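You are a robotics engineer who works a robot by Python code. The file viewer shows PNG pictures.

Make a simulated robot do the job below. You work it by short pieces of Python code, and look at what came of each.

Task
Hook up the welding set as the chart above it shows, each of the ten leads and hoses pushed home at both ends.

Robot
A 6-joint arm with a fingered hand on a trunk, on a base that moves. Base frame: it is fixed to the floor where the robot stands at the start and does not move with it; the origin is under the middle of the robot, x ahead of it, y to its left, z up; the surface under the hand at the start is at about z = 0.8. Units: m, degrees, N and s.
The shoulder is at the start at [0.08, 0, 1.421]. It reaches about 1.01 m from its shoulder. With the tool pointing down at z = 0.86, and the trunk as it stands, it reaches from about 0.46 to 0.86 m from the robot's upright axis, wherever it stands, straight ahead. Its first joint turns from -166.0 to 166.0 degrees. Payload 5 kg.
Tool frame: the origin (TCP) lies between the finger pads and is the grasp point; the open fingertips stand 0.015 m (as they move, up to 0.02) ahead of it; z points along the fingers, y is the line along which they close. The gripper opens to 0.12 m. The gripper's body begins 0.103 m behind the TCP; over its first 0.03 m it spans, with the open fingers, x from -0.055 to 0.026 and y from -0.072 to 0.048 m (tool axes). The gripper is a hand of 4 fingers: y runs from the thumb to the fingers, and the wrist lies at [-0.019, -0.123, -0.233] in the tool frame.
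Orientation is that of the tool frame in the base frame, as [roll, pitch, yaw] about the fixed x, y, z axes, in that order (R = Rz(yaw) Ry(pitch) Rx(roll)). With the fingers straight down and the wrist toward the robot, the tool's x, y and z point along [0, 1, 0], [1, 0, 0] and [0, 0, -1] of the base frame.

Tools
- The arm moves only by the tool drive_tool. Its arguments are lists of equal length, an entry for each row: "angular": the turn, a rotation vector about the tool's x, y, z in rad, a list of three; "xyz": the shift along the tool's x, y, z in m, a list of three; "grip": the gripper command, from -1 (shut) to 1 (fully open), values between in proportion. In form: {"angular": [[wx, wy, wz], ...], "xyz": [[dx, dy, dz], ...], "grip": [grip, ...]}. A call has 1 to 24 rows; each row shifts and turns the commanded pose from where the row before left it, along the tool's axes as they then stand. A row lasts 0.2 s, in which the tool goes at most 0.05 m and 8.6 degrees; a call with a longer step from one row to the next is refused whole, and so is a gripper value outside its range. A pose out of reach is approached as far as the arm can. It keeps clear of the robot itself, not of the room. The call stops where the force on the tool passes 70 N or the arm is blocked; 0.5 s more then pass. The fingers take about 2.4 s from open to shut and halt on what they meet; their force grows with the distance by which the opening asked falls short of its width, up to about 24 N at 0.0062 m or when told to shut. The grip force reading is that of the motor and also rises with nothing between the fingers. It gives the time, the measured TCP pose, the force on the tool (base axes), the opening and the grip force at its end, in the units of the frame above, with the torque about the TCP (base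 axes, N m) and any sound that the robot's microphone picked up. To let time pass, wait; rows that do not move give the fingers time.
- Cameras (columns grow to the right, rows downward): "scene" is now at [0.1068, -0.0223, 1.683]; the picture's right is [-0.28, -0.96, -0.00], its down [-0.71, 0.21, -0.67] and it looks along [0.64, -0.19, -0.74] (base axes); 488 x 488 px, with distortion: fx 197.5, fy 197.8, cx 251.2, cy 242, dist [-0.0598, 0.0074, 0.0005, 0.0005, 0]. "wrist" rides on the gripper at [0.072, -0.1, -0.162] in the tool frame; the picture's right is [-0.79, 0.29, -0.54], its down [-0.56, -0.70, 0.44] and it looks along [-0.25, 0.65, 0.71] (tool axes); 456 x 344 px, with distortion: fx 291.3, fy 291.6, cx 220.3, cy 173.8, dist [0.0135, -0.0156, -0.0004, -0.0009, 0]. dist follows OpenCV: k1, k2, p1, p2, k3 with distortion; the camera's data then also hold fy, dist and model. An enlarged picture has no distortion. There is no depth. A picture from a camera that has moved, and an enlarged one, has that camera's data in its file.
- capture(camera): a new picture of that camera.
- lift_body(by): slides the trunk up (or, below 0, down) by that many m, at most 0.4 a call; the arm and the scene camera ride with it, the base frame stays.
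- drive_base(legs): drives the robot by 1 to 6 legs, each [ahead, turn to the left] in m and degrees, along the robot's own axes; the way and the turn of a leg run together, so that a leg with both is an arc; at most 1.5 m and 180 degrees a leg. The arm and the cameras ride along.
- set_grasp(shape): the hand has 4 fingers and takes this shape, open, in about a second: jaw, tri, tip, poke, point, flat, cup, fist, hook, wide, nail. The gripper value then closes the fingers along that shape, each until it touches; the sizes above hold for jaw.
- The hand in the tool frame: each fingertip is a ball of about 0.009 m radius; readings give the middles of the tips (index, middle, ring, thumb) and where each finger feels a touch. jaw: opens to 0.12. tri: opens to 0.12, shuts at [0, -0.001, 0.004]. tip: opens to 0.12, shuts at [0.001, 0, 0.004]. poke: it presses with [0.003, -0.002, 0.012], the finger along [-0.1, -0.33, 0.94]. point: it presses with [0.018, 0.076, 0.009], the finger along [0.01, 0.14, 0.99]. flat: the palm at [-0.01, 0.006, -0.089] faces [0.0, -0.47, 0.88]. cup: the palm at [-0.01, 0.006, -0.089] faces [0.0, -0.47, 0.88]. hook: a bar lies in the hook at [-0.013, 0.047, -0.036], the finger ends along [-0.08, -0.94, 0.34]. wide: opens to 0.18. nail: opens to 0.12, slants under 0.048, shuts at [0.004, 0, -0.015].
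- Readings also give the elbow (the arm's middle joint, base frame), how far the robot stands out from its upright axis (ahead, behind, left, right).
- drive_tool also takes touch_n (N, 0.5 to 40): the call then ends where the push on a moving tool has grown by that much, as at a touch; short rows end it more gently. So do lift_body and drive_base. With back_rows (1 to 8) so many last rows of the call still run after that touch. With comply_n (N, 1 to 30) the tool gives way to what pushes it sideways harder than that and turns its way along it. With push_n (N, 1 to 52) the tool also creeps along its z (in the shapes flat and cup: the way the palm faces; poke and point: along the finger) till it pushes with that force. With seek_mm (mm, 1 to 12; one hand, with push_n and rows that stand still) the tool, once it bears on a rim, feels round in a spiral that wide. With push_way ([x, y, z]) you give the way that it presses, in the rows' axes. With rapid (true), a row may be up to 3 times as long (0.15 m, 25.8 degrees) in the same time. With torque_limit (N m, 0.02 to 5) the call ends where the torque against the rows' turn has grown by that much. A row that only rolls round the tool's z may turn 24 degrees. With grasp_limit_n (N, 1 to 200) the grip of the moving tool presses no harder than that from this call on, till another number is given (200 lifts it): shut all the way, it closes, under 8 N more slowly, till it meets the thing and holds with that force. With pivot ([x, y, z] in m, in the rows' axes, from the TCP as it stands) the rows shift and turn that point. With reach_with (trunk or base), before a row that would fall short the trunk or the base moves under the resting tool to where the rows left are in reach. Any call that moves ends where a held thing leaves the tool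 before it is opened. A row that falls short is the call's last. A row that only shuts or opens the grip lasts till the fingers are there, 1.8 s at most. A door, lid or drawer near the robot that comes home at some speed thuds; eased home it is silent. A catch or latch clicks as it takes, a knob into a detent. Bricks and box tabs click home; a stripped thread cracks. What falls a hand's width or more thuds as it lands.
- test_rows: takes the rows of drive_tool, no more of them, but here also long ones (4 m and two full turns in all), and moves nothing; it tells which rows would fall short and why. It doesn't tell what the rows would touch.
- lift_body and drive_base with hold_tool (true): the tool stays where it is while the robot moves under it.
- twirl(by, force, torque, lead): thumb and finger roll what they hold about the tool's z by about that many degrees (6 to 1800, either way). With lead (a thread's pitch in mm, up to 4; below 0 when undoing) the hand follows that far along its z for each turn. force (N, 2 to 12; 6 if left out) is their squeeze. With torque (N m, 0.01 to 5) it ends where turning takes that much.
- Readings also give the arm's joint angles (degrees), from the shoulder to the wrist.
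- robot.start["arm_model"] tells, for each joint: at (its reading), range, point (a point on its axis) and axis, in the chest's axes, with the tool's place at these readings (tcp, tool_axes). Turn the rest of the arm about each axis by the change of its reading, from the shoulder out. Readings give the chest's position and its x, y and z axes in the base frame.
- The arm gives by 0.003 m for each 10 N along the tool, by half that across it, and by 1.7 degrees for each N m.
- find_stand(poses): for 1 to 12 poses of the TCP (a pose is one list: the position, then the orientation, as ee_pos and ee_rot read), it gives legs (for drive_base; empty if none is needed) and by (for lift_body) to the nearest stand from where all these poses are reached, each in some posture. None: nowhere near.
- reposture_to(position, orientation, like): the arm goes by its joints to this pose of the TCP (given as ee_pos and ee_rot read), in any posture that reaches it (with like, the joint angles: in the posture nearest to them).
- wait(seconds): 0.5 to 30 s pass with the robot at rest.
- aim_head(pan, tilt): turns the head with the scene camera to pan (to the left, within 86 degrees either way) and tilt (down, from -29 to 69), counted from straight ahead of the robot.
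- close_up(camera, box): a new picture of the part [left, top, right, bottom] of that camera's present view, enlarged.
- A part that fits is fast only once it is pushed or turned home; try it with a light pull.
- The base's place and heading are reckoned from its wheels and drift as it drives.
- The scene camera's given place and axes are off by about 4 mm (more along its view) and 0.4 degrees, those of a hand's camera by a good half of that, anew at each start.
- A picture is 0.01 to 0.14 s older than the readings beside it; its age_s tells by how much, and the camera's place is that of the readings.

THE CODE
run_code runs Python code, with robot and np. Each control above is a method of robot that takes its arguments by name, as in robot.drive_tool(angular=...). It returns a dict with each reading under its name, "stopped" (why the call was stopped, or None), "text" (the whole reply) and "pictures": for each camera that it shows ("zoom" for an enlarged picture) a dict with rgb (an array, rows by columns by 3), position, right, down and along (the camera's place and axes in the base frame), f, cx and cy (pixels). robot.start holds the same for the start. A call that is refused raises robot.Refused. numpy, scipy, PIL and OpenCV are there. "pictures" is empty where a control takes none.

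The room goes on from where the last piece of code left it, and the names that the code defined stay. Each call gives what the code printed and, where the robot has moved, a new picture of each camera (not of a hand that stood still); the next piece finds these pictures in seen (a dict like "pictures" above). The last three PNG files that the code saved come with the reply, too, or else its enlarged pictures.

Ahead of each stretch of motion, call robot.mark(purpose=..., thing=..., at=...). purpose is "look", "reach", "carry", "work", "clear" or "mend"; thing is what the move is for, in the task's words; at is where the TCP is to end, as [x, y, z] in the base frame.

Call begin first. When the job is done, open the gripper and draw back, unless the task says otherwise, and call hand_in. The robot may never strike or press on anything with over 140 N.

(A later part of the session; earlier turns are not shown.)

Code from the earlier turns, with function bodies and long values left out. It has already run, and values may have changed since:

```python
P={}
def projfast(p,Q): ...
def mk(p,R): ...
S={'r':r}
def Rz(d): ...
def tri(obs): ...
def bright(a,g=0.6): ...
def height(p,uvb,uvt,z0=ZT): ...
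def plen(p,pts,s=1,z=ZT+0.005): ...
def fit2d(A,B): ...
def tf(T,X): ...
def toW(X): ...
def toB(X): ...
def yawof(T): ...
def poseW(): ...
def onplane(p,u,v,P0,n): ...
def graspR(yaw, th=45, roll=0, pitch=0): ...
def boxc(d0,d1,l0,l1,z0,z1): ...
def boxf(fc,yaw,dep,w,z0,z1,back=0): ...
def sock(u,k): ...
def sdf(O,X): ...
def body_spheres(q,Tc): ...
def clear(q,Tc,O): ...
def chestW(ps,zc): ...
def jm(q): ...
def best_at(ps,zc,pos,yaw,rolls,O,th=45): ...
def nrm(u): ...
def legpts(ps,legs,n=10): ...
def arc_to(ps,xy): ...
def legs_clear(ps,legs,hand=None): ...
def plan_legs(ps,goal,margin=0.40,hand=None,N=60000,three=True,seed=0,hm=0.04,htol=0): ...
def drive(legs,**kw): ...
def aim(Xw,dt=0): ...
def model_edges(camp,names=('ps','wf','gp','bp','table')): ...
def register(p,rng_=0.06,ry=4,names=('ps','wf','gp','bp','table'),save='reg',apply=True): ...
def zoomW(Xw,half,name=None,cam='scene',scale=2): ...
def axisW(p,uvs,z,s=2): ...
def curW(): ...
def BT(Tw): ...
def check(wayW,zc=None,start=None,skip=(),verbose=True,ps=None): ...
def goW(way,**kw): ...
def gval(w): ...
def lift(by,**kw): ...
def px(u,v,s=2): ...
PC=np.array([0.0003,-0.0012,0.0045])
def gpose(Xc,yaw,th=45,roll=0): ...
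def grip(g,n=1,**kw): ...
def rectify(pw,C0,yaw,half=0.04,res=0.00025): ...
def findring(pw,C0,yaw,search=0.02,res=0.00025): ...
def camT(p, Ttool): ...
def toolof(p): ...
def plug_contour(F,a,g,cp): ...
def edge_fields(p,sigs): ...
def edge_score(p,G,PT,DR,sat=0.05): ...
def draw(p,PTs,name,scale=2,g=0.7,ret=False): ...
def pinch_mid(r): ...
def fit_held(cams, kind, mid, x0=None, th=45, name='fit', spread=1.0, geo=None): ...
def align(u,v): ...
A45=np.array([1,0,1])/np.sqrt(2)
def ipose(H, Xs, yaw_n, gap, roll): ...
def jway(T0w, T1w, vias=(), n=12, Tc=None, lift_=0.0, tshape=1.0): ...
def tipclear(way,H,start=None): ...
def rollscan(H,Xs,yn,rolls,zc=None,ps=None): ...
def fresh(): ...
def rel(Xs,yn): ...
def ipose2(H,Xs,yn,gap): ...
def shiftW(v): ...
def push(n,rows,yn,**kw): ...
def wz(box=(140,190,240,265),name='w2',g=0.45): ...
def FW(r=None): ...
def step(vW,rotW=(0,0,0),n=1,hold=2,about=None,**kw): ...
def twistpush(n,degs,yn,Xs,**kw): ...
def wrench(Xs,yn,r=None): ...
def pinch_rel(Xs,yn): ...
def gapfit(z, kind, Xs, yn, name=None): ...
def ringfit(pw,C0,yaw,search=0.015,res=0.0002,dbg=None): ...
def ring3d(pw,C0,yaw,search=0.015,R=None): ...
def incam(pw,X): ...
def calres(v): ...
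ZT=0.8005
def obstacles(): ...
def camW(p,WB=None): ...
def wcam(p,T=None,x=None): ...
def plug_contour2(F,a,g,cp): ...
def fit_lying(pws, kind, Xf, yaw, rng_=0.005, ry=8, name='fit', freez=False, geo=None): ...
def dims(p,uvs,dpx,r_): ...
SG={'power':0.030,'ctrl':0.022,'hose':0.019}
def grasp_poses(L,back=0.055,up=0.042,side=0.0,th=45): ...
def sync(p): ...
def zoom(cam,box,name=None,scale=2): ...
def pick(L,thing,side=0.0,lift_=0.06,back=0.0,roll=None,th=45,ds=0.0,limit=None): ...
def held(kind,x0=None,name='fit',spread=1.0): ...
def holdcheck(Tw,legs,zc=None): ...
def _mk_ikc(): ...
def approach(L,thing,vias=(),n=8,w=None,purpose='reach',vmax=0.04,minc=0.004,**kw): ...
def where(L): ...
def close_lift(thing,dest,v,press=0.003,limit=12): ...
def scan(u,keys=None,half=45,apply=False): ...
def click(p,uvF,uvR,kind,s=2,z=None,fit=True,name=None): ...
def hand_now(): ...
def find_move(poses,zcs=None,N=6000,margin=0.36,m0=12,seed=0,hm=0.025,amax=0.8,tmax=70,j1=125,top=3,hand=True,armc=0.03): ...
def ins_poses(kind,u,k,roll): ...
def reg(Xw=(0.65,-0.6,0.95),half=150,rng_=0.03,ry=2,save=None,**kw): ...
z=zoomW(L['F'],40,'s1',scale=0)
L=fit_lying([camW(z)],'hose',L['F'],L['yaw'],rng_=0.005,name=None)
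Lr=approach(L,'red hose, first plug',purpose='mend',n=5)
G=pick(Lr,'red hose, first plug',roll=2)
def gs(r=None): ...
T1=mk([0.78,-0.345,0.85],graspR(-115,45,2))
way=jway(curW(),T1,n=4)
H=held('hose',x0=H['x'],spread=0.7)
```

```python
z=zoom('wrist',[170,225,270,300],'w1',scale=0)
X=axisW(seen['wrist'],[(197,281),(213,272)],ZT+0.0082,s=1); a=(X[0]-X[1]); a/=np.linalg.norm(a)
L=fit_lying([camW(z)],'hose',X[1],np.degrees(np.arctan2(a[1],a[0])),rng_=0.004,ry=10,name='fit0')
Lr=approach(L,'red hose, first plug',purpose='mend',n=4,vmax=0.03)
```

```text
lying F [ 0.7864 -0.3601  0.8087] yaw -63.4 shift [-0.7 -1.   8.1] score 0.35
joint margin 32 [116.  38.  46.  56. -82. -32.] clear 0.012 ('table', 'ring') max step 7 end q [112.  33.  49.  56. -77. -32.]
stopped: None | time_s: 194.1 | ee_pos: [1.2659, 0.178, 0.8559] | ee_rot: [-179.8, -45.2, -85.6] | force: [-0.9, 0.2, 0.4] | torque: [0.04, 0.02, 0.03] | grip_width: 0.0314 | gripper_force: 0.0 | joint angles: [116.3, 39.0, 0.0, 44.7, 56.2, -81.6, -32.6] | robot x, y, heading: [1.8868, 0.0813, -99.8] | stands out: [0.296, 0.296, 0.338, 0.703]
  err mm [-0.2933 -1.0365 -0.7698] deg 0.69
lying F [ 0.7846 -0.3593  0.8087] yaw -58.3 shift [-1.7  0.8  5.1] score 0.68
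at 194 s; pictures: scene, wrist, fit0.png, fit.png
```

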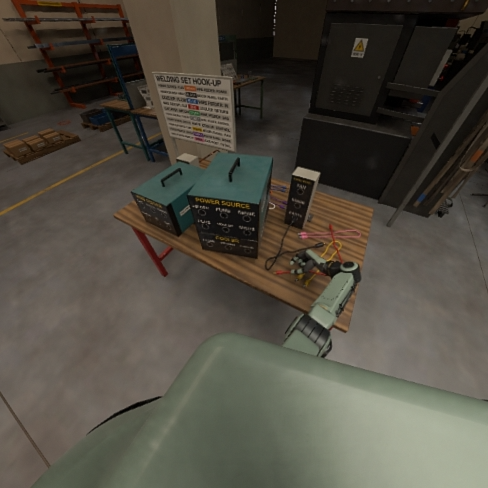

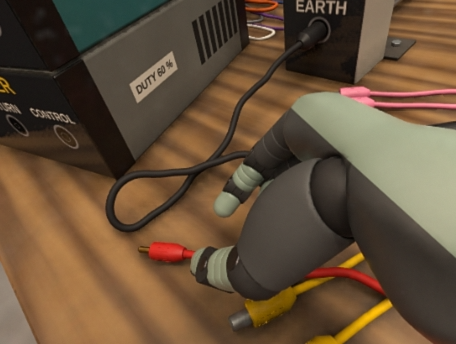

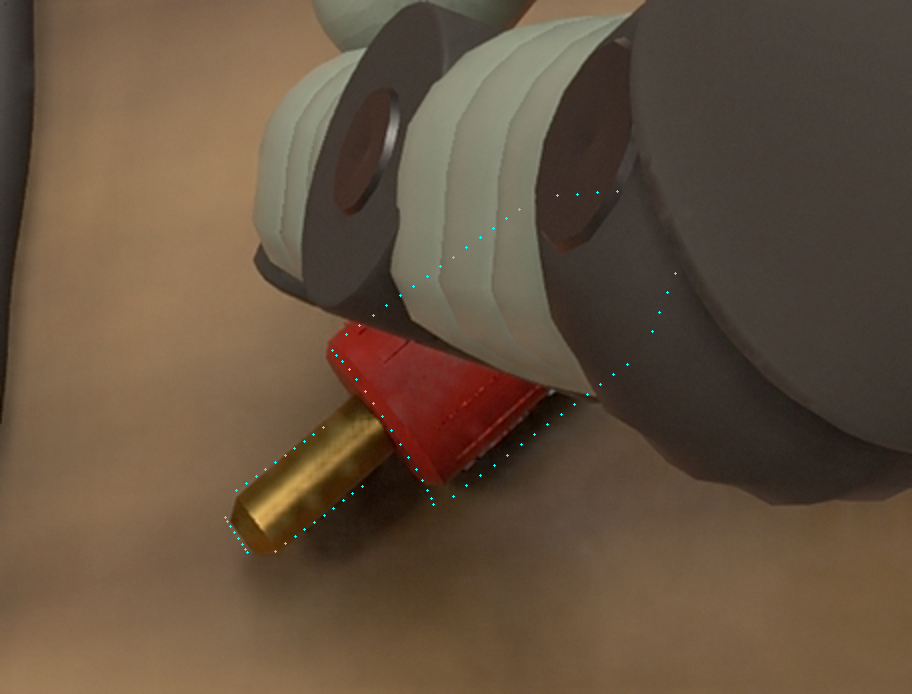

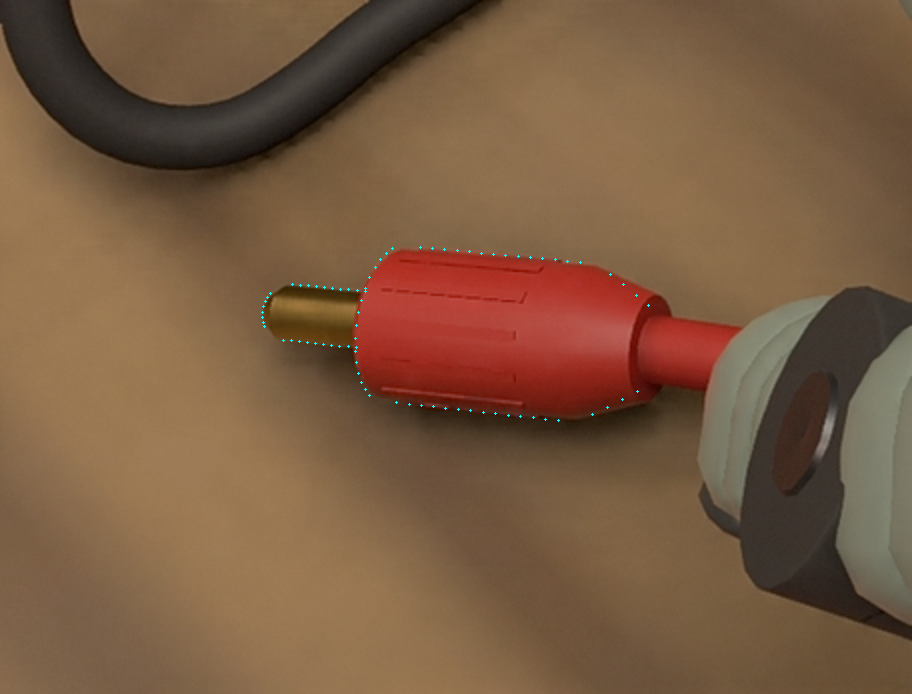

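```python
G=pick(Lr,'red hose, first plug',roll=1.5)
robot.mark(purpose='mend',thing='red hose, first plug',at=S['r']['ee_pos'])
L3,v=where(Lr)
r=grip(gval(0.007),n=3,grasp_limit_n=200); gs()
r=goW(shiftW([0,0,0.02]),vmax=0.01,quiet=True); gs()
H=held('hose')
```

```text
down: stopped in row 3: th Pc err mm [ 1.1 -0.8  0.5] touch [[-0.0063, 0.0248, 0.0138], None, None, None]
lying F [ 0.7857 -0.3588  0.8087] yaw -58.3 shift [ 1.1  0.5 -0. ] score 0.62
pinch: behind face 16.1, left -1.2, above axis 3.3
stopped: None | time_s: 198.6 | ee_pos: [1.2676, 0.124, 0.8147] | force: [0.1, -0.4, 0.8] | grip_width: 0.0166 | gripper_force: 10.5 | fingertips: [[0.0034, 0.0151, 0.004], [-0.0108, -0.0036, -0.0682], [-0.0331, -0.0068, -0.0765], [-0.0003, -0.0155, 0.0031]] | touch: [[0.001, 0.0076, 0.0041], None, None, [-0.0005, -0.0079, 0.0037]]
  grip 198.6 0.0166 10.5 [0.0034, 0.0151, 0.004] [-0.0003, -0.0155, 0.0031] ([0.001, 0.0076, 0.0041], [-0.0005, -0.0079, 0.0037])
  grip 199.8 0.0166 10.8 [0.0034, 0.0151, 0.004] [-0.0003, -0.0155, 0.0031] ([0.0017, 0.0078, 0.0045], [0.0006, -0.0075, 0.0036])
held [-0.7 -1.  13.7 -2.8  0.5] score 0.70 tip [ 0.0208 -0.002   0.0249]
at 200 s; pictures: scene, wrist, fit.png
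```

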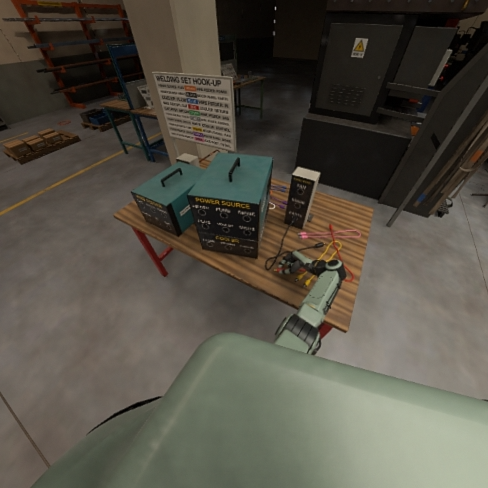

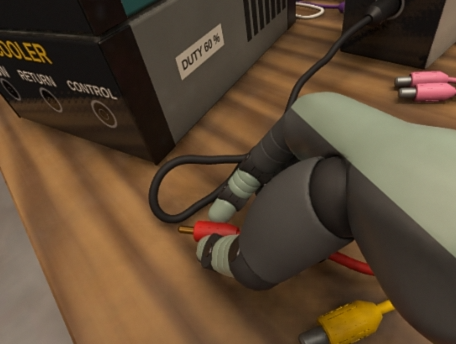

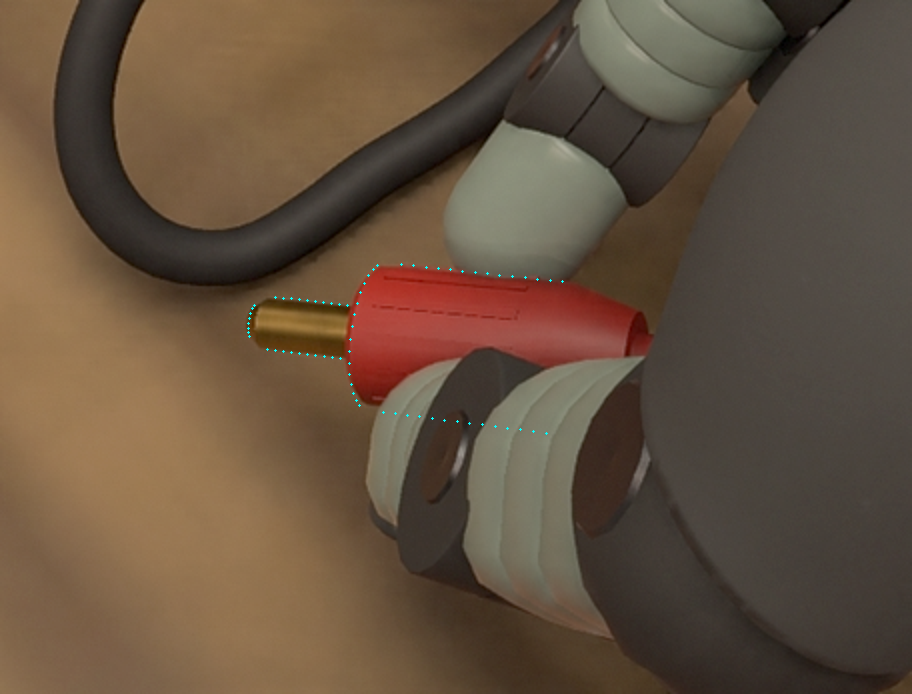

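```python
robot.mark(purpose='carry',thing='red hose to COOLER: RETURN',at=toB(sock('ps','RETURN')).tolist())
for i,(yw,pos) in enumerate([(-75,[0.795,-0.365,0.84]),(-92,[0.81,-0.385,0.845])]):
    r=goW(mk(pos,graspR(yw,45,1.5)),vmax=0.012,wmax=5,quiet=True); gs(); print(r['stopped'],r['force'],r['torque'])
    if r['stopped']: break
    H=held('hose',x0=H['x'],spread=1.0,name='fit%d'%i)
    if abs(H['x'][3])>12: break
```

```text
grip 201.5 0.0151 10.5 [0.0034, 0.0151, 0.004] [0.0, -0.0144, 0.0019] ([0.0024, 0.0093, 0.004], [-0.0007, -0.0078, 0.0039])
None [-0.6, -0.1, 0.0] [-0.01, 0.01, 0.01]
held [-1.  -1.2 14.3 -6.2  1. ] score 0.61 tip [ 0.021  -0.0034  0.025 ]
  grip 203.8 0.01 16.6 [0.0034, 0.0081, 0.0023] [0.0014, -0.0078, 0.0025] None
stopped in row 5: the held thing left the tool; the commanded pose is now the measured one [0.0, 1.1, 0.0] [-0.01, -0.01, 0.05]
at 204 s; pictures: scene, wrist, fit0.png
```

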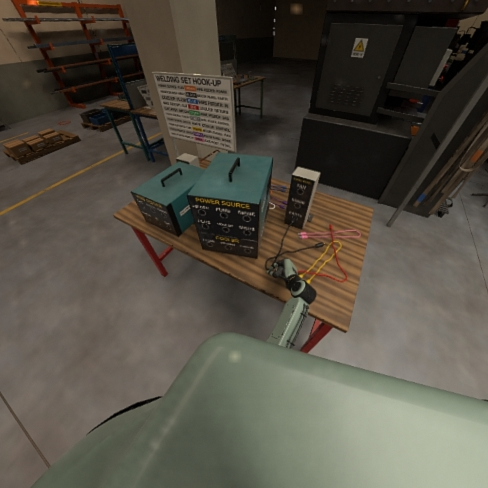

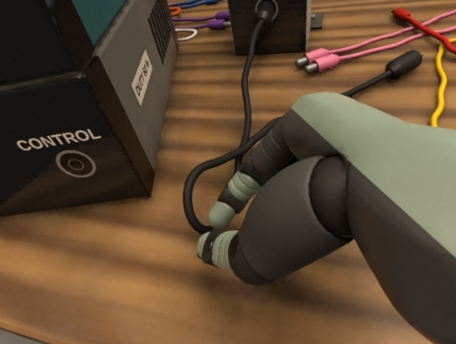

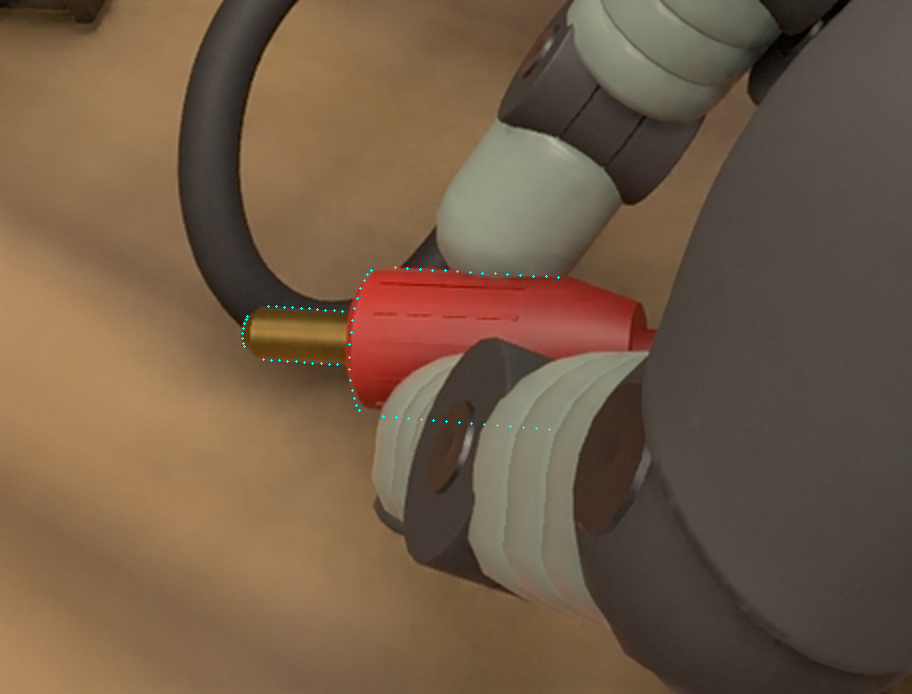

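```python
robot.mark(purpose='mend',thing='red hose: nail pinch for the thin plug',at=S['r']['ee_pos'])
r=robot.set_grasp(shape='nail'); S['r']=r; print(r['grip_width'],r['fingertips'])
def gval(w): return float(np.clip(w/0.1157*2-1,-1,1))
T1=mk([0.80,-0.31,0.875],graspR(-75,45,0)); check([T1])
r=goW(T1,grip=gval(0.028),vmax=0.02,nmin=10); print(r['grip_width'],r['fingertips'])
z=zoom('wrist',[120,150,290,278],'w1')
z=zoomW(curW()[:3,3],40,'s1')
```

```text
0.112 [[0.0003, 0.0636, 0.0053], [-0.0116, -0.0041, -0.0561], [-0.0328, -0.0087, -0.0646], [0.0004, -0.0656, 0.0034]]
joint margin 34 [116.  21.  79.  52. -81. -12.] clear 0.043 ('table', 'ring') max step 5 end q [116.  21.  79.  52. -81. -12.]
stopped: None | time_s: 207.3 | ee_pos: [1.3027, 0.1461, 0.8761] | ee_rot: [179.9, -45.0, -97.6] | force: [0.5, 0.0, 0.1] | torque: [-0.02, -0.05, 0.0] | grip_width: 0.0302 | gripper_force: 0.1 | joint angles: [115.9, 21.1, 0.0, 78.7, 52.4, -80.5, -12.4] | robot x, y, heading: [1.8868, 0.0813, -99.8] | stands out: [0.296, 0.296, 0.338, 0.662]
  err mm [-1.6563  0.2313  1.1   ] deg 0.07
0.0302 [[0.0042, 0.023, -0.0151], [-0.0116, -0.0041, -0.0561], [-0.033, -0.0074, -0.0659], [0.0034, -0.0252, -0.0171]]
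at 207 s; pictures: scene, wrist, w1.png, s1.png
```

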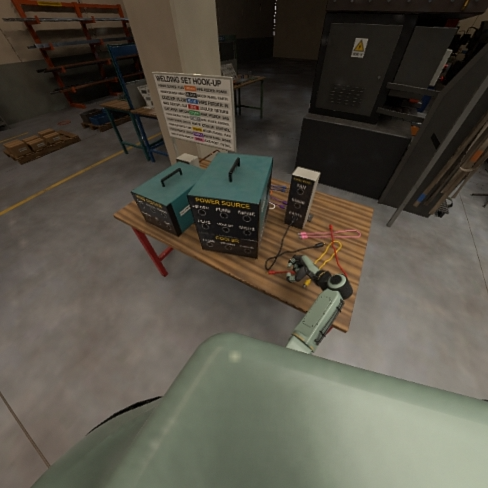

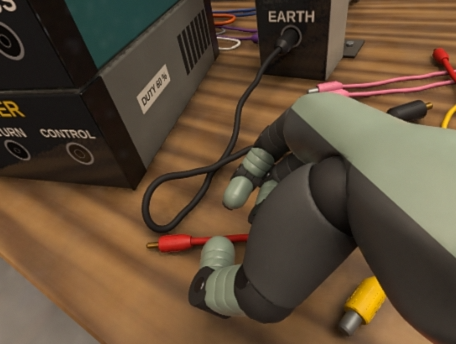

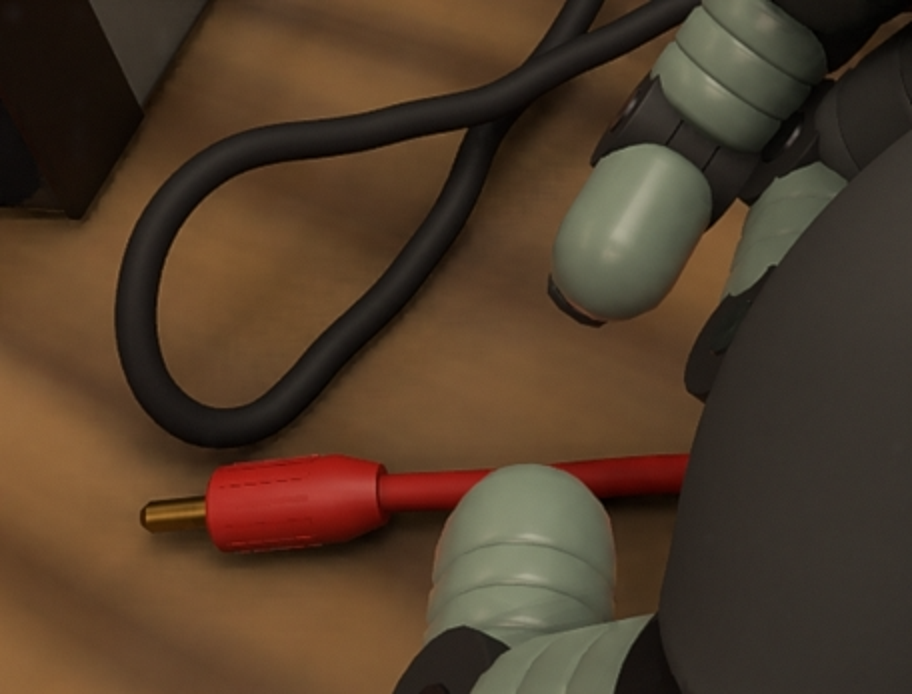

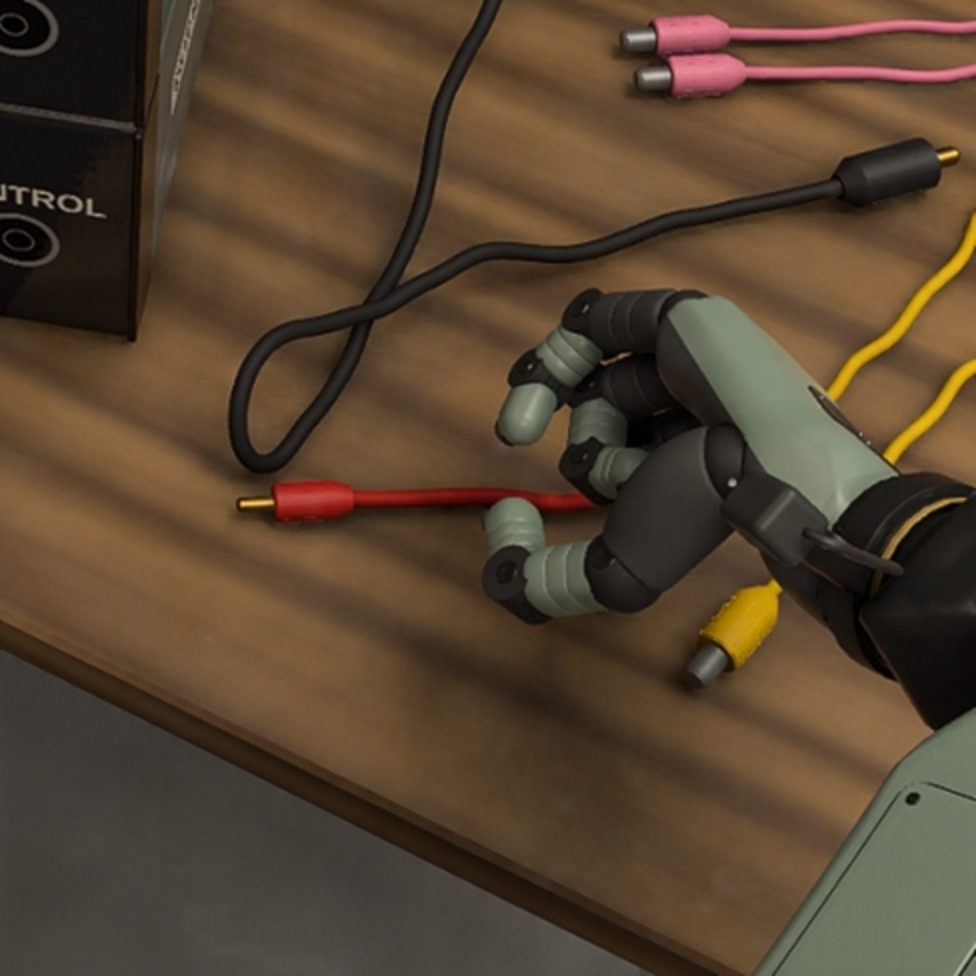

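```python
def setmode(m):
    global PC,TH,A45
    S['mode']=m
    PC,TH=(np.array([0.0038,-0.001,-0.0158]),32) if m=='nail' else (np.array([0.0003,-0.0012,0.0045]),45)
    A45=np.array([np.cos(np.radians(TH)),0,np.sin(np.radians(TH))])
def gR(yaw,roll=0,pitch=0): return graspR(yaw,TH,roll,pitch)
def gpose(Xc,yaw,th=None,roll=0,pitch=0):
    R=graspR(yaw,TH,roll,pitch); return mk(np.array(Xc)-R@PC,R)
def ipose(H,Xs,yaw_n,gap,roll):
    R=graspR(yaw_n+180,TH,roll)@align(H['a'],A45); return mk(Xs+Rz(yaw_n)[:,0]*gap-R@H['tip'],R)
def held(kind,x0=None,name='fit',spread=1.0):
    u,v=projfast(wcam(P['w1'],np.eye(4))|dict(f=291.3,fy=291.6,cx=220.3,cy=173.8),PC+A45*0.008)[0]
    z=zoom('wrist',[u-70,v-53,u+70,v+53],'w1',scale=0)
    return fit_held([wcam(z,np.eye(4))],kind,pinch_mid(S['r']),x0=[0,0,SG[kind]*1000-2,0,0] if x0 is None else x0,name=name,spread=spread,th=TH)
def where(L):
    z=zoomW(L['F']-L['a']*0.006,70,'w1',cam='wrist',scale=0); L3=fit_lying([camW(z)],L['kind'],L['F'],L['yaw'],rng_=0.004,ry=5)
    v=Rz(-L3['yaw'])@(tf(curW(),PC)-L3['F'])*1000; print('pinch: behind face %.1f, left %.1f, above axis %.1f'%(-v[0],v[1],v[2])); return L3,v
def pick(L,thing,side=0.0,roll=0,ds=0.0,purpose='reach'):
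    Xc=L['F']-L['a']*(SG[L['kind']]+ds)+Rz(L['yaw'])@np.array([0,-side,0]); z0=L.get('z0',ZT); Xc[2]=z0+0.0110
    G=gpose(Xc,L['yaw'],roll=roll)
    T1=G.copy(); T1[:3,3]+=-L['a']*0.008+[0,0,0.028]; T2=G.copy(); T2[2,3]+=0.014
    robot.mark(purpose=purpose,thing=thing,at=toB(G[:3,3]).tolist())
    r=goW([T1,T2],vmax=0.02,wmax=6,quiet=True)
    r=robot.drive_tool(angular=[[0,0,0]]*4,xyz=[(G[:3,:3].T@[0,0,-0.005]).tolist()]*4,grip=[S['grip']]*4,touch_n=3); S['r']=r
    print('down:',r['stopped'] and r['stopped'][:20],'Pc err mm',(tf(curW(),PC)-Xc).round(4)*1000,'touch',r.get('touch'),r['fingertips'])
    return G
setmode('nail'); SG['hose']=0.015
L=click(P['w1'],(216,510),(385,494),'hose',name='fit0')
G=pick(L,'red hose, first plug',purpose='mend')
L3,v=where(L)
```

```text
lying F [ 0.8034 -0.3913  0.8087] yaw -58.2 shift [-0.6  1.   0.2] score 0.64
down: stopped in row 4: th Pc err mm [ 0.7 -0.6  4.2] touch None [[0.0029, 0.0248, -0.0154], [-0.0116, -0.0041, -0.0561], [-0.0328, -0.0082, -0.0642], [0.0036, -0.0248, -0.016]]
lying F [ 0.8046 -0.3931  0.8087] yaw -55.2 shift [ 1.2 -1.8  3. ] score 0.54
pinch: behind face 15.9, left 1.9, above axis 8.1
at 210 s; pictures: scene, wrist, fit0.png, fit.png
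```

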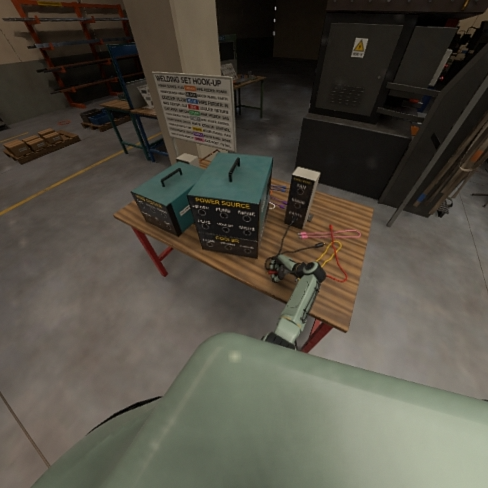

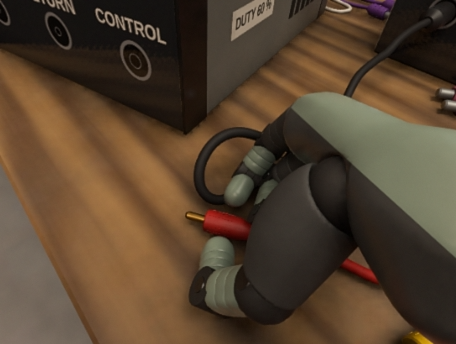

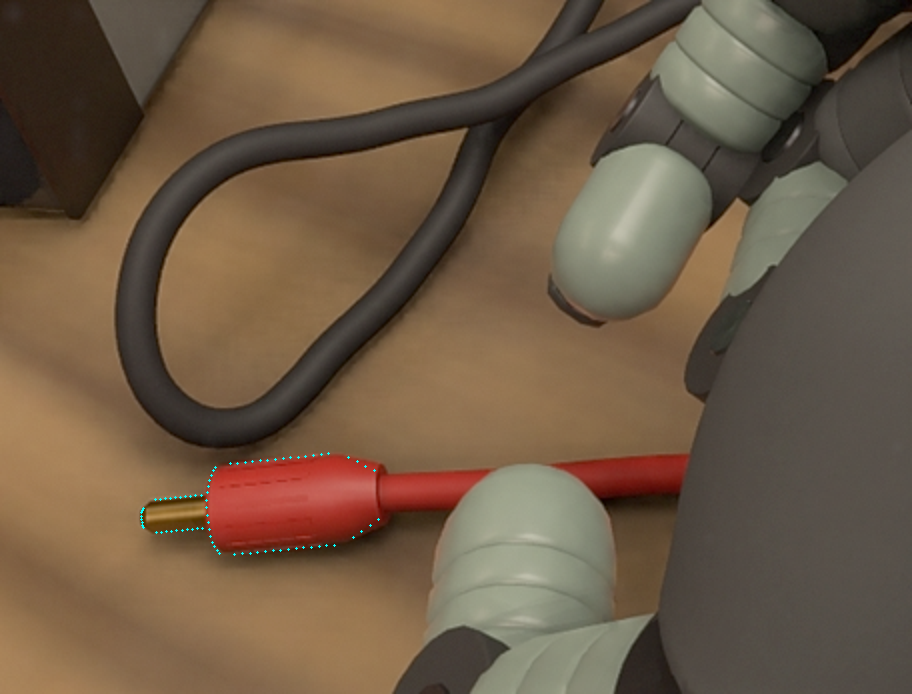

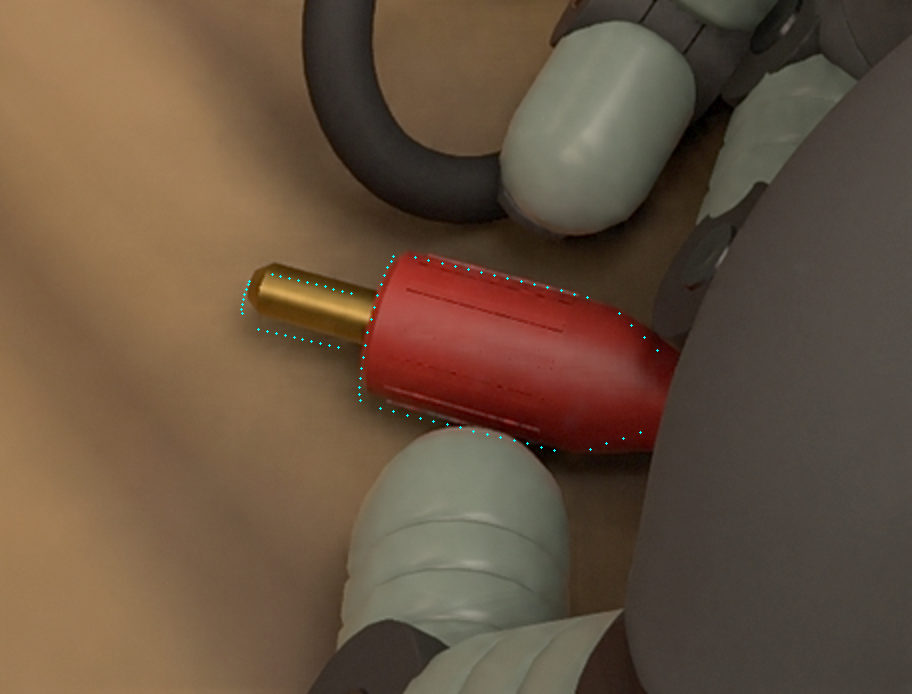

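```python
def pushdown(n,rows,g=None,**kw):
    if g is not None: S['grip']=g
    r=robot.drive_tool(angular=[[0,0,0]]*rows,xyz=[[0,0,0]]*rows,grip=[S['grip']]*rows,push_n=n,push_way=(curW()[:3,:3].T@[0,0,-1.]).tolist(),**kw); S['r']=r
    print(r['stopped'],r['time_s'],'Pc',tf(curW(),PC),r['fingertips'],r.get('touch')); FW(); return r
r=pushdown(3,5)
Tq=S['WB'][:3,:3]@np.array(r['torque']); F=S['WB'][:3,:3]@np.array(r['mean force']); print('line of force rel TCP, plug axes',Rz(-L['yaw'])@np.cross(F,Tq)/(F@F))
z=zoom('wrist',[160,150,300,256],'w1')
z=zoomW(curW()[:3,3],40,'s1')
```

```text
None 211.6 Pc [ 0.7963 -0.3789  0.8153] [[0.0049, 0.0237, -0.0153], [-0.0116, -0.0041, -0.0561], [-0.0328, -0.0082, -0.0642], [0.0034, -0.0253, -0.0168]] None
  F W [-0.8 -0.5  2.4] T W [-0.009  0.072  0.   ] tips [0.0049, 0.0237, -0.0153] [0.0034, -0.0253, -0.0168]
line of force rel TCP, plug axes [-0.0111 -0.0238 -0.0093]
at 212 s; pictures: scene, wrist, w1.png, s1.png
```

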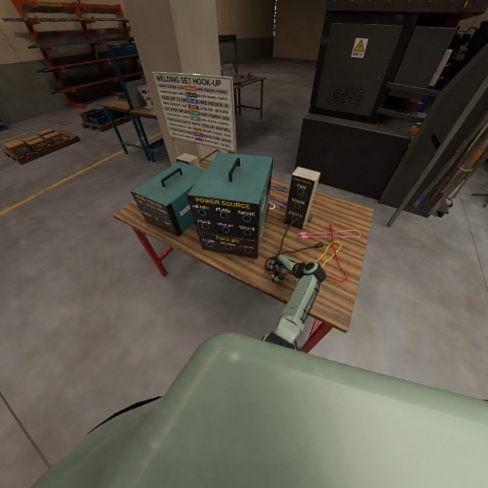

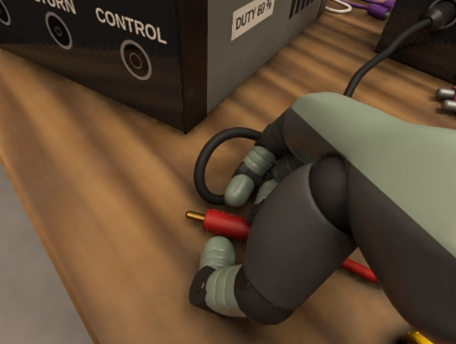

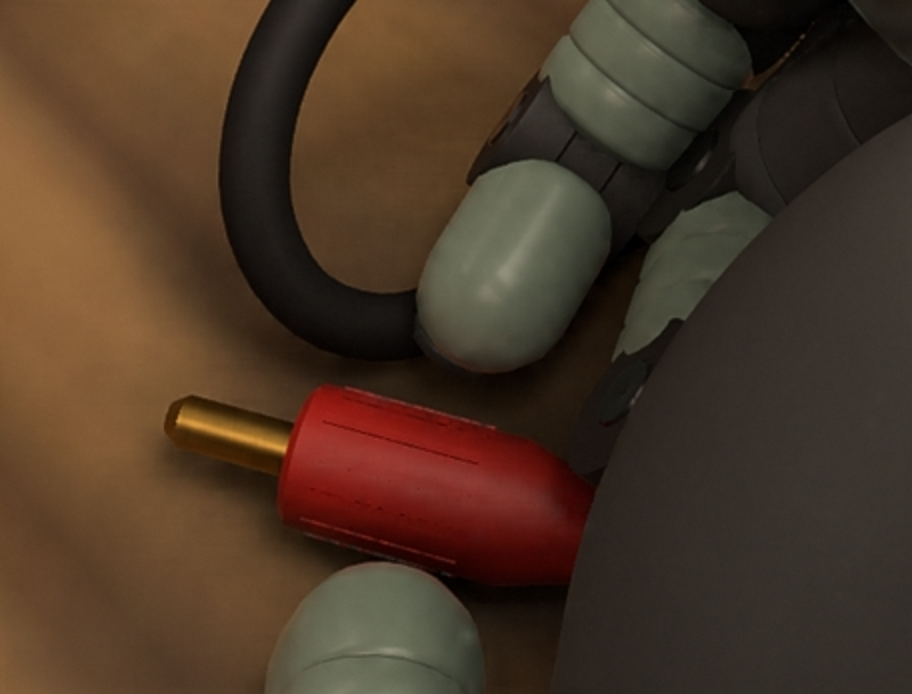

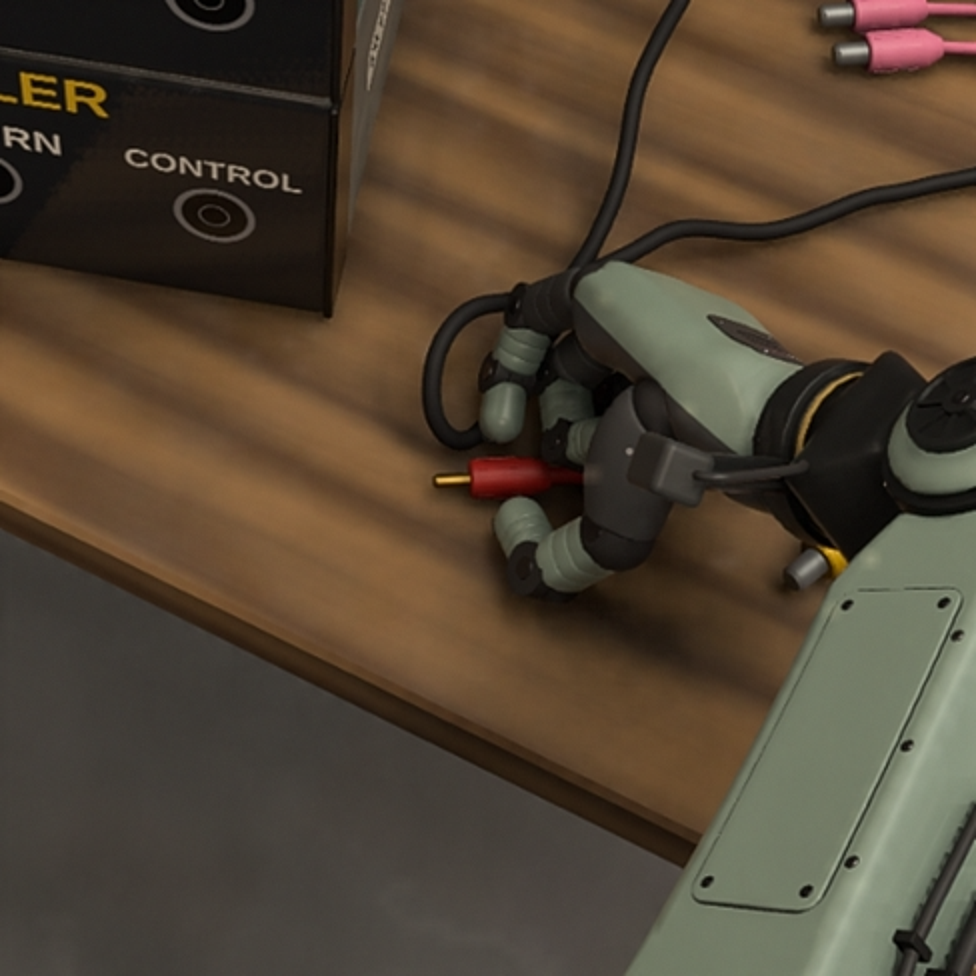

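```python
r=pushdown(3,6,g=-1,grasp_limit_n=5); gs()
z=zoom('wrist',[160,150,300,256],'w1')
z=zoomW(curW()[:3,3],40,'s1')
```

```text
None 215.1 Pc [ 0.796  -0.3782  0.8147] [[0.0042, 0.0202, -0.0147], [-0.0108, -0.0026, -0.0663], [-0.0325, -0.0049, -0.0763], [0.0026, -0.0115, -0.0175]] [[0.0025, 0.0116, -0.013], None, None, [0.0013, -0.0038, -0.0135]]
  F W [-2.  -0.1  2.6] T W [-0.003  0.085 -0.04 ] tips [0.0042, 0.0202, -0.0147] [0.0026, -0.0115, -0.0175]
  grip 215.1 0.0159 4.9 [0.0042, 0.0202, -0.0147] [0.0026, -0.0115, -0.0175] ([0.0025, 0.0116, -0.013], [0.0013, -0.0038, -0.0135])
at 215 s; pictures: scene, wrist, w1.png, s1.png
```

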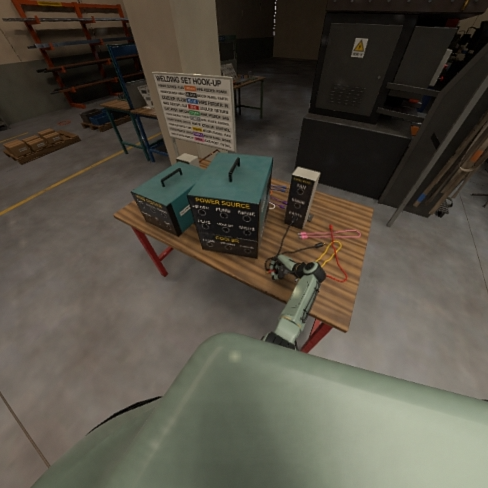

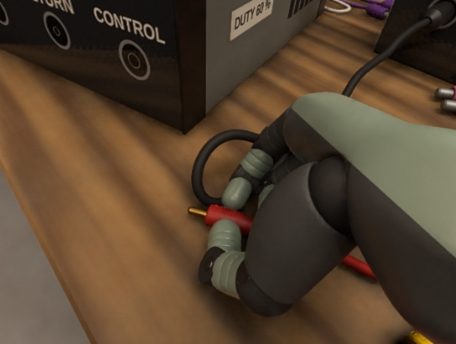

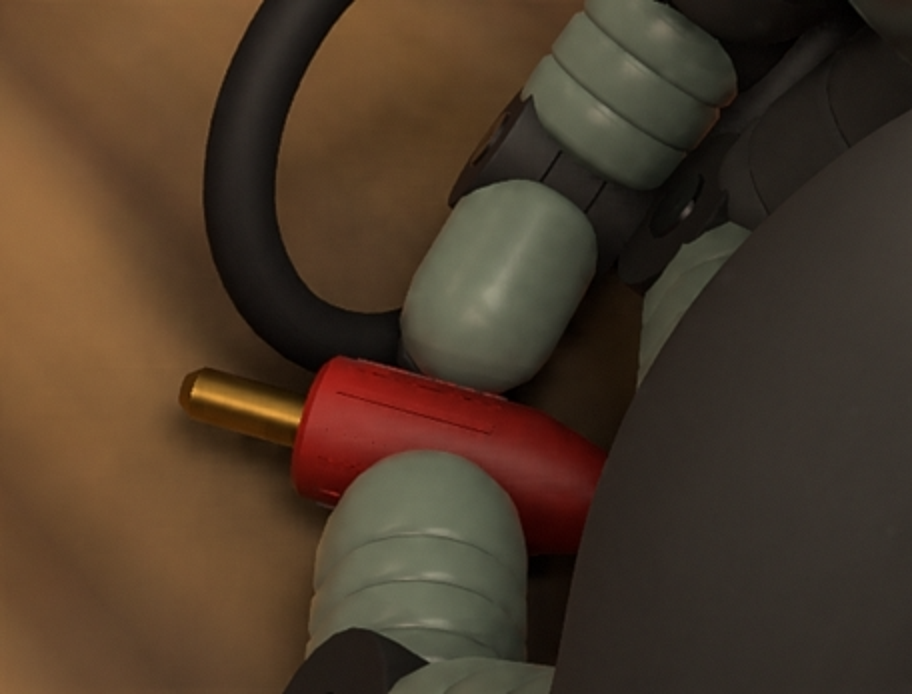

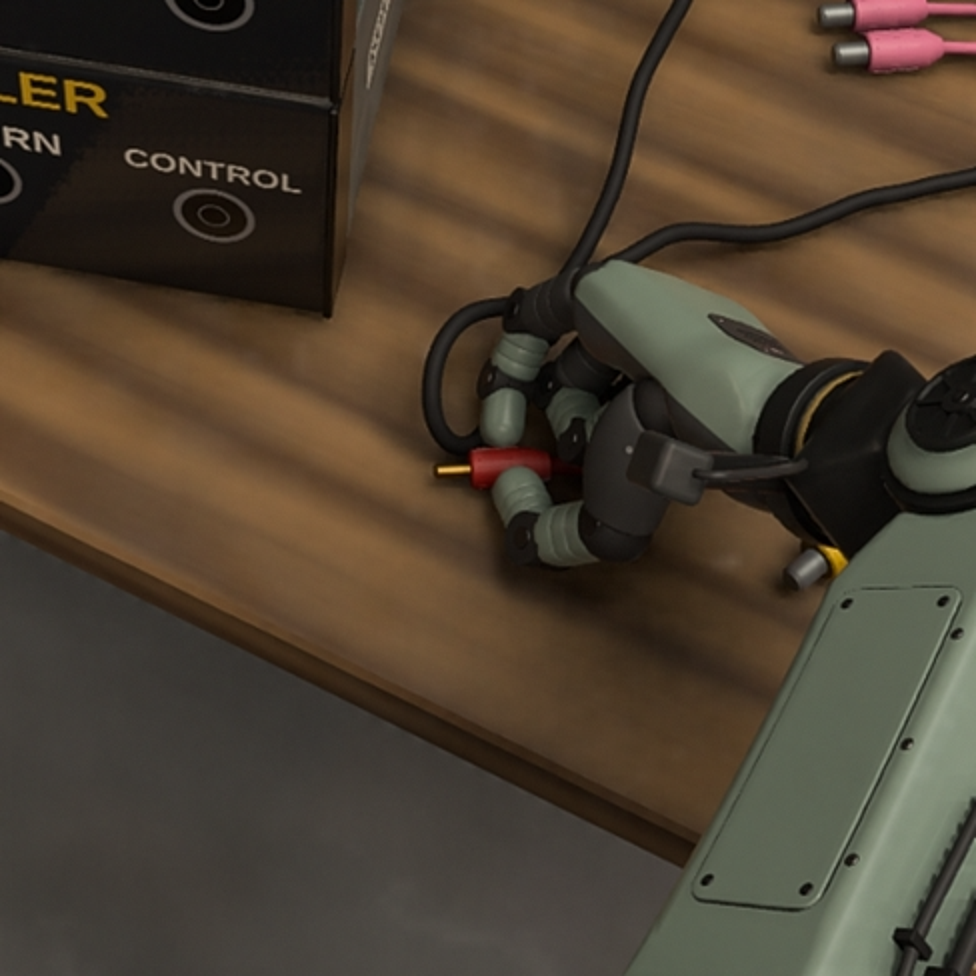

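```python
lf=Rz(L['yaw'])[:,1]
r=goW([shiftW(lf*0.008+[0,0,0.005]),shiftW(lf*0.032+[0,0,0.004])],vmax=0.012,quiet=True); gs()
r=grip(gval(0.028))
z=zoomW(tf(curW(),PC),70,'w1',cam='wrist',scale=0)
Lq=fit_lying([camW(z)],'hose',tf(curW(),PC)+L['a']*0.015,L['yaw'],rng_=0.01,ry=12)
v=Rz(-Lq['yaw'])@(tf(curW(),PC)-Lq['F'])*1000; print(v)
```

```text
grip 216.4 0.0146 5.4 [0.0039, 0.0183, -0.0152] [0.0026, -0.0115, -0.0175] ([-0.0007, 0.0121, -0.0093], [0.001, -0.0045, -0.0088])
stopped: None | time_s: 217.9 | ee_pos: [1.3069, 0.0843, 0.8027] | force: [0.1, -1.0, -0.2] | grip_width: 0.0291 | gripper_force: 0.0 | fingertips: [[0.0032, 0.0237, -0.0148], [-0.0103, -0.0051, -0.0557], [-0.0318, -0.0083, -0.066], [0.0034, -0.0239, -0.0174]] | touch: None
lying F [ 0.8288 -0.3752  0.8087] yaw -50.1 shift [-2.  -1.   8.1] score 0.60
[-14.2869   4.3086   9.4101]
at 218 s; pictures: scene, wrist, fit.png
```

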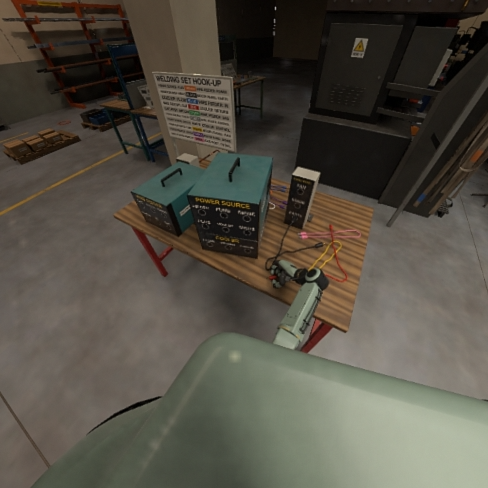

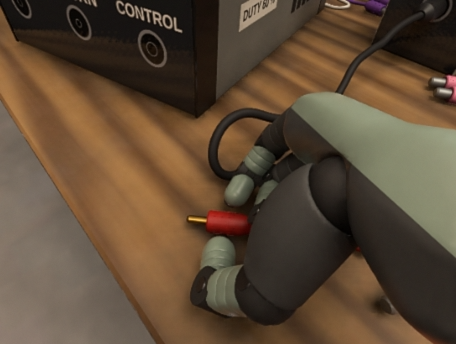

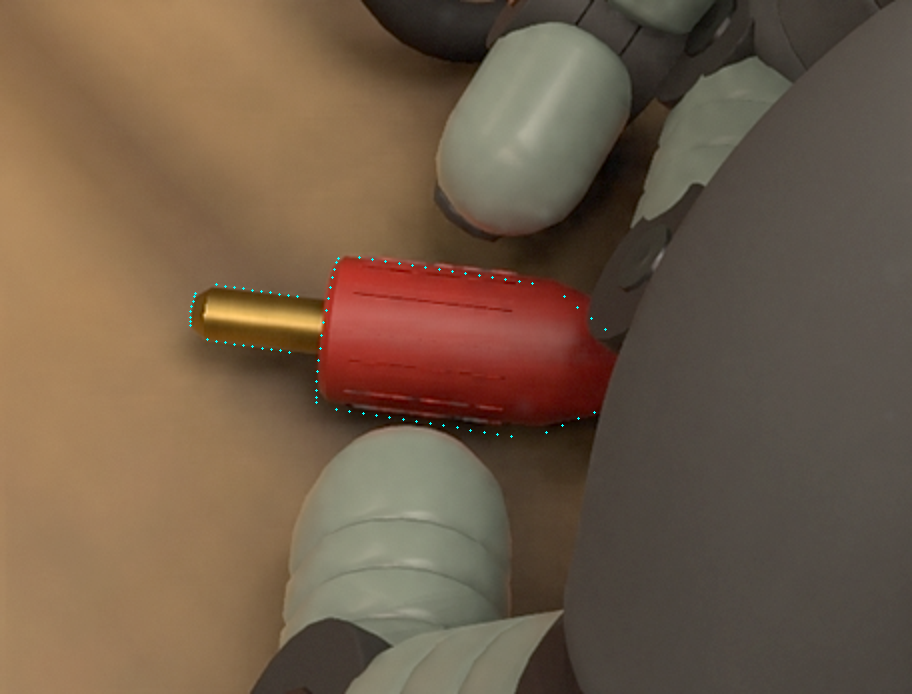

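```python
Xc=Lq['F']-Lq['a']*0.015; Xc[2]=ZT+0.015
r=goW(gpose(Xc,Lq['yaw']),vmax=0.006,wmax=4,quiet=True)
r=pushdown(3,6)
Tq=S['WB'][:3,:3]@np.array(r['torque']); F=S['WB'][:3,:3]@np.array(r['mean force']); print('line of force rel TCP, plug axes',Rz(-Lq['yaw'])@np.cross(F,Tq)/(F@F),Rz(-Lq['yaw'])@F)
L3,v=where(Lq)
```

```text
None 220.5 Pc [ 0.8212 -0.3636  0.8105] [[0.0032, 0.0237, -0.0148], [-0.0103, -0.0051, -0.0557], [-0.0318, -0.0083, -0.066], [0.0018, -0.0258, -0.0176]] [None, None, None, [-0.0029, -0.0276, -0.0066]]
  F W [-0.1  0.   0.6] T W [0.122 0.019 0.01 ] tips [0.0032, 0.0237, -0.0148] [0.0018, -0.0258, -0.0176]
line of force rel TCP, plug axes [-0.1803  0.1106 -0.0099] [-0.0959 -0.1063  0.56  ]
lying F [ 0.8259 -0.3767  0.8087] yaw -51.4 shift [-2.9 -1.4 -1.3] score 0.63
pinch: behind face 14.5, left 2.2, above axis 3.7
at 221 s; pictures: scene, wrist, fit.png
```

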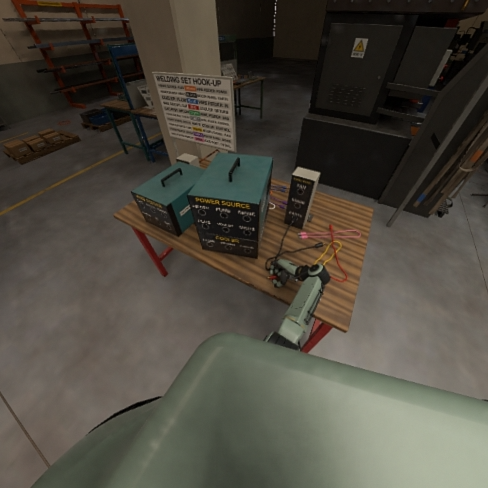

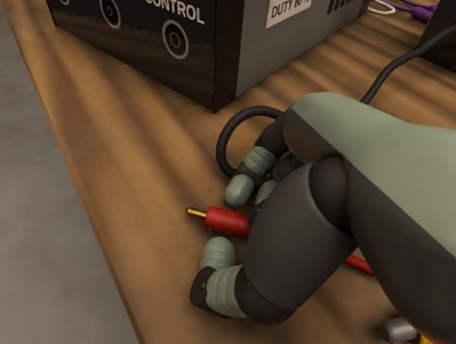

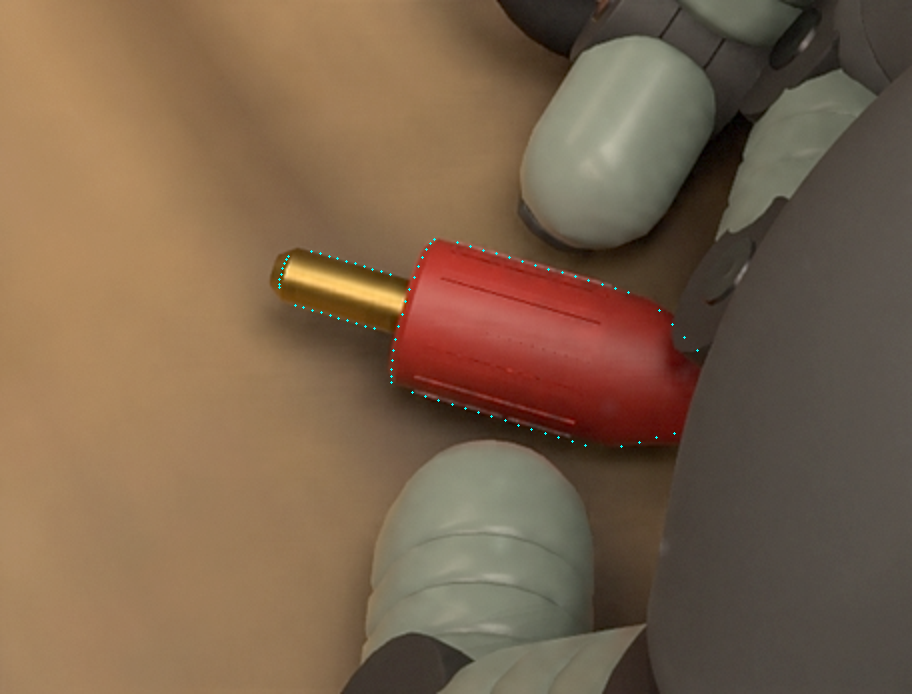

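```python
r=pushdown(3,3,g=-1,grasp_limit_n=5); gs()
r=goW(shiftW([0,0,0.018]),vmax=0.008,quiet=True); gs()
H=held('hose')
f=np.array(S['r']['fingertips']); U=np.array([A45[2],0,-A45[0]]); print('axis above tip middles mm',((H['F']-f[0])@U*1000).round(1),((H['F']-f[3])@U*1000).round(1))
```

```text
None 222.6 Pc [ 0.8196 -0.3633  0.8112] [[0.0046, 0.0118, -0.0143], [-0.0108, -0.0046, -0.0661], [-0.0328, -0.0074, -0.0739], [0.0042, -0.0182, -0.0175]] [[0.0055, 0.0064, -0.0151], None, None, [0.0024, -0.0131, -0.0128]]
  F W [-0.1 -0.   1.8] T W [ 0.022 -0.002 -0.02 ] tips [0.0046, 0.0118, -0.0143] [0.0042, -0.0182, -0.0175]
  grip 222.6 0.0105 5.0 [0.0046, 0.0118, -0.0143] [0.0042, -0.0182, -0.0175] ([0.0055, 0.0064, -0.0151], [0.0024, -0.0131, -0.0128])
  grip 223.8 0.01 3.4 [0.0053, 0.012, -0.0142] [0.0032, -0.0186, -0.0168] ([0.0047, 0.0047, -0.0136], [0.0034, -0.0105, -0.0165])
held [-0.8 -0.6 13.7 -2.9  2.6] score 0.67 tip [ 0.0287 -0.0052 -0.0005]
axis above tip middles mm 0.1 -1.0
at 224 s; pictures: scene, wrist, fit.png
```

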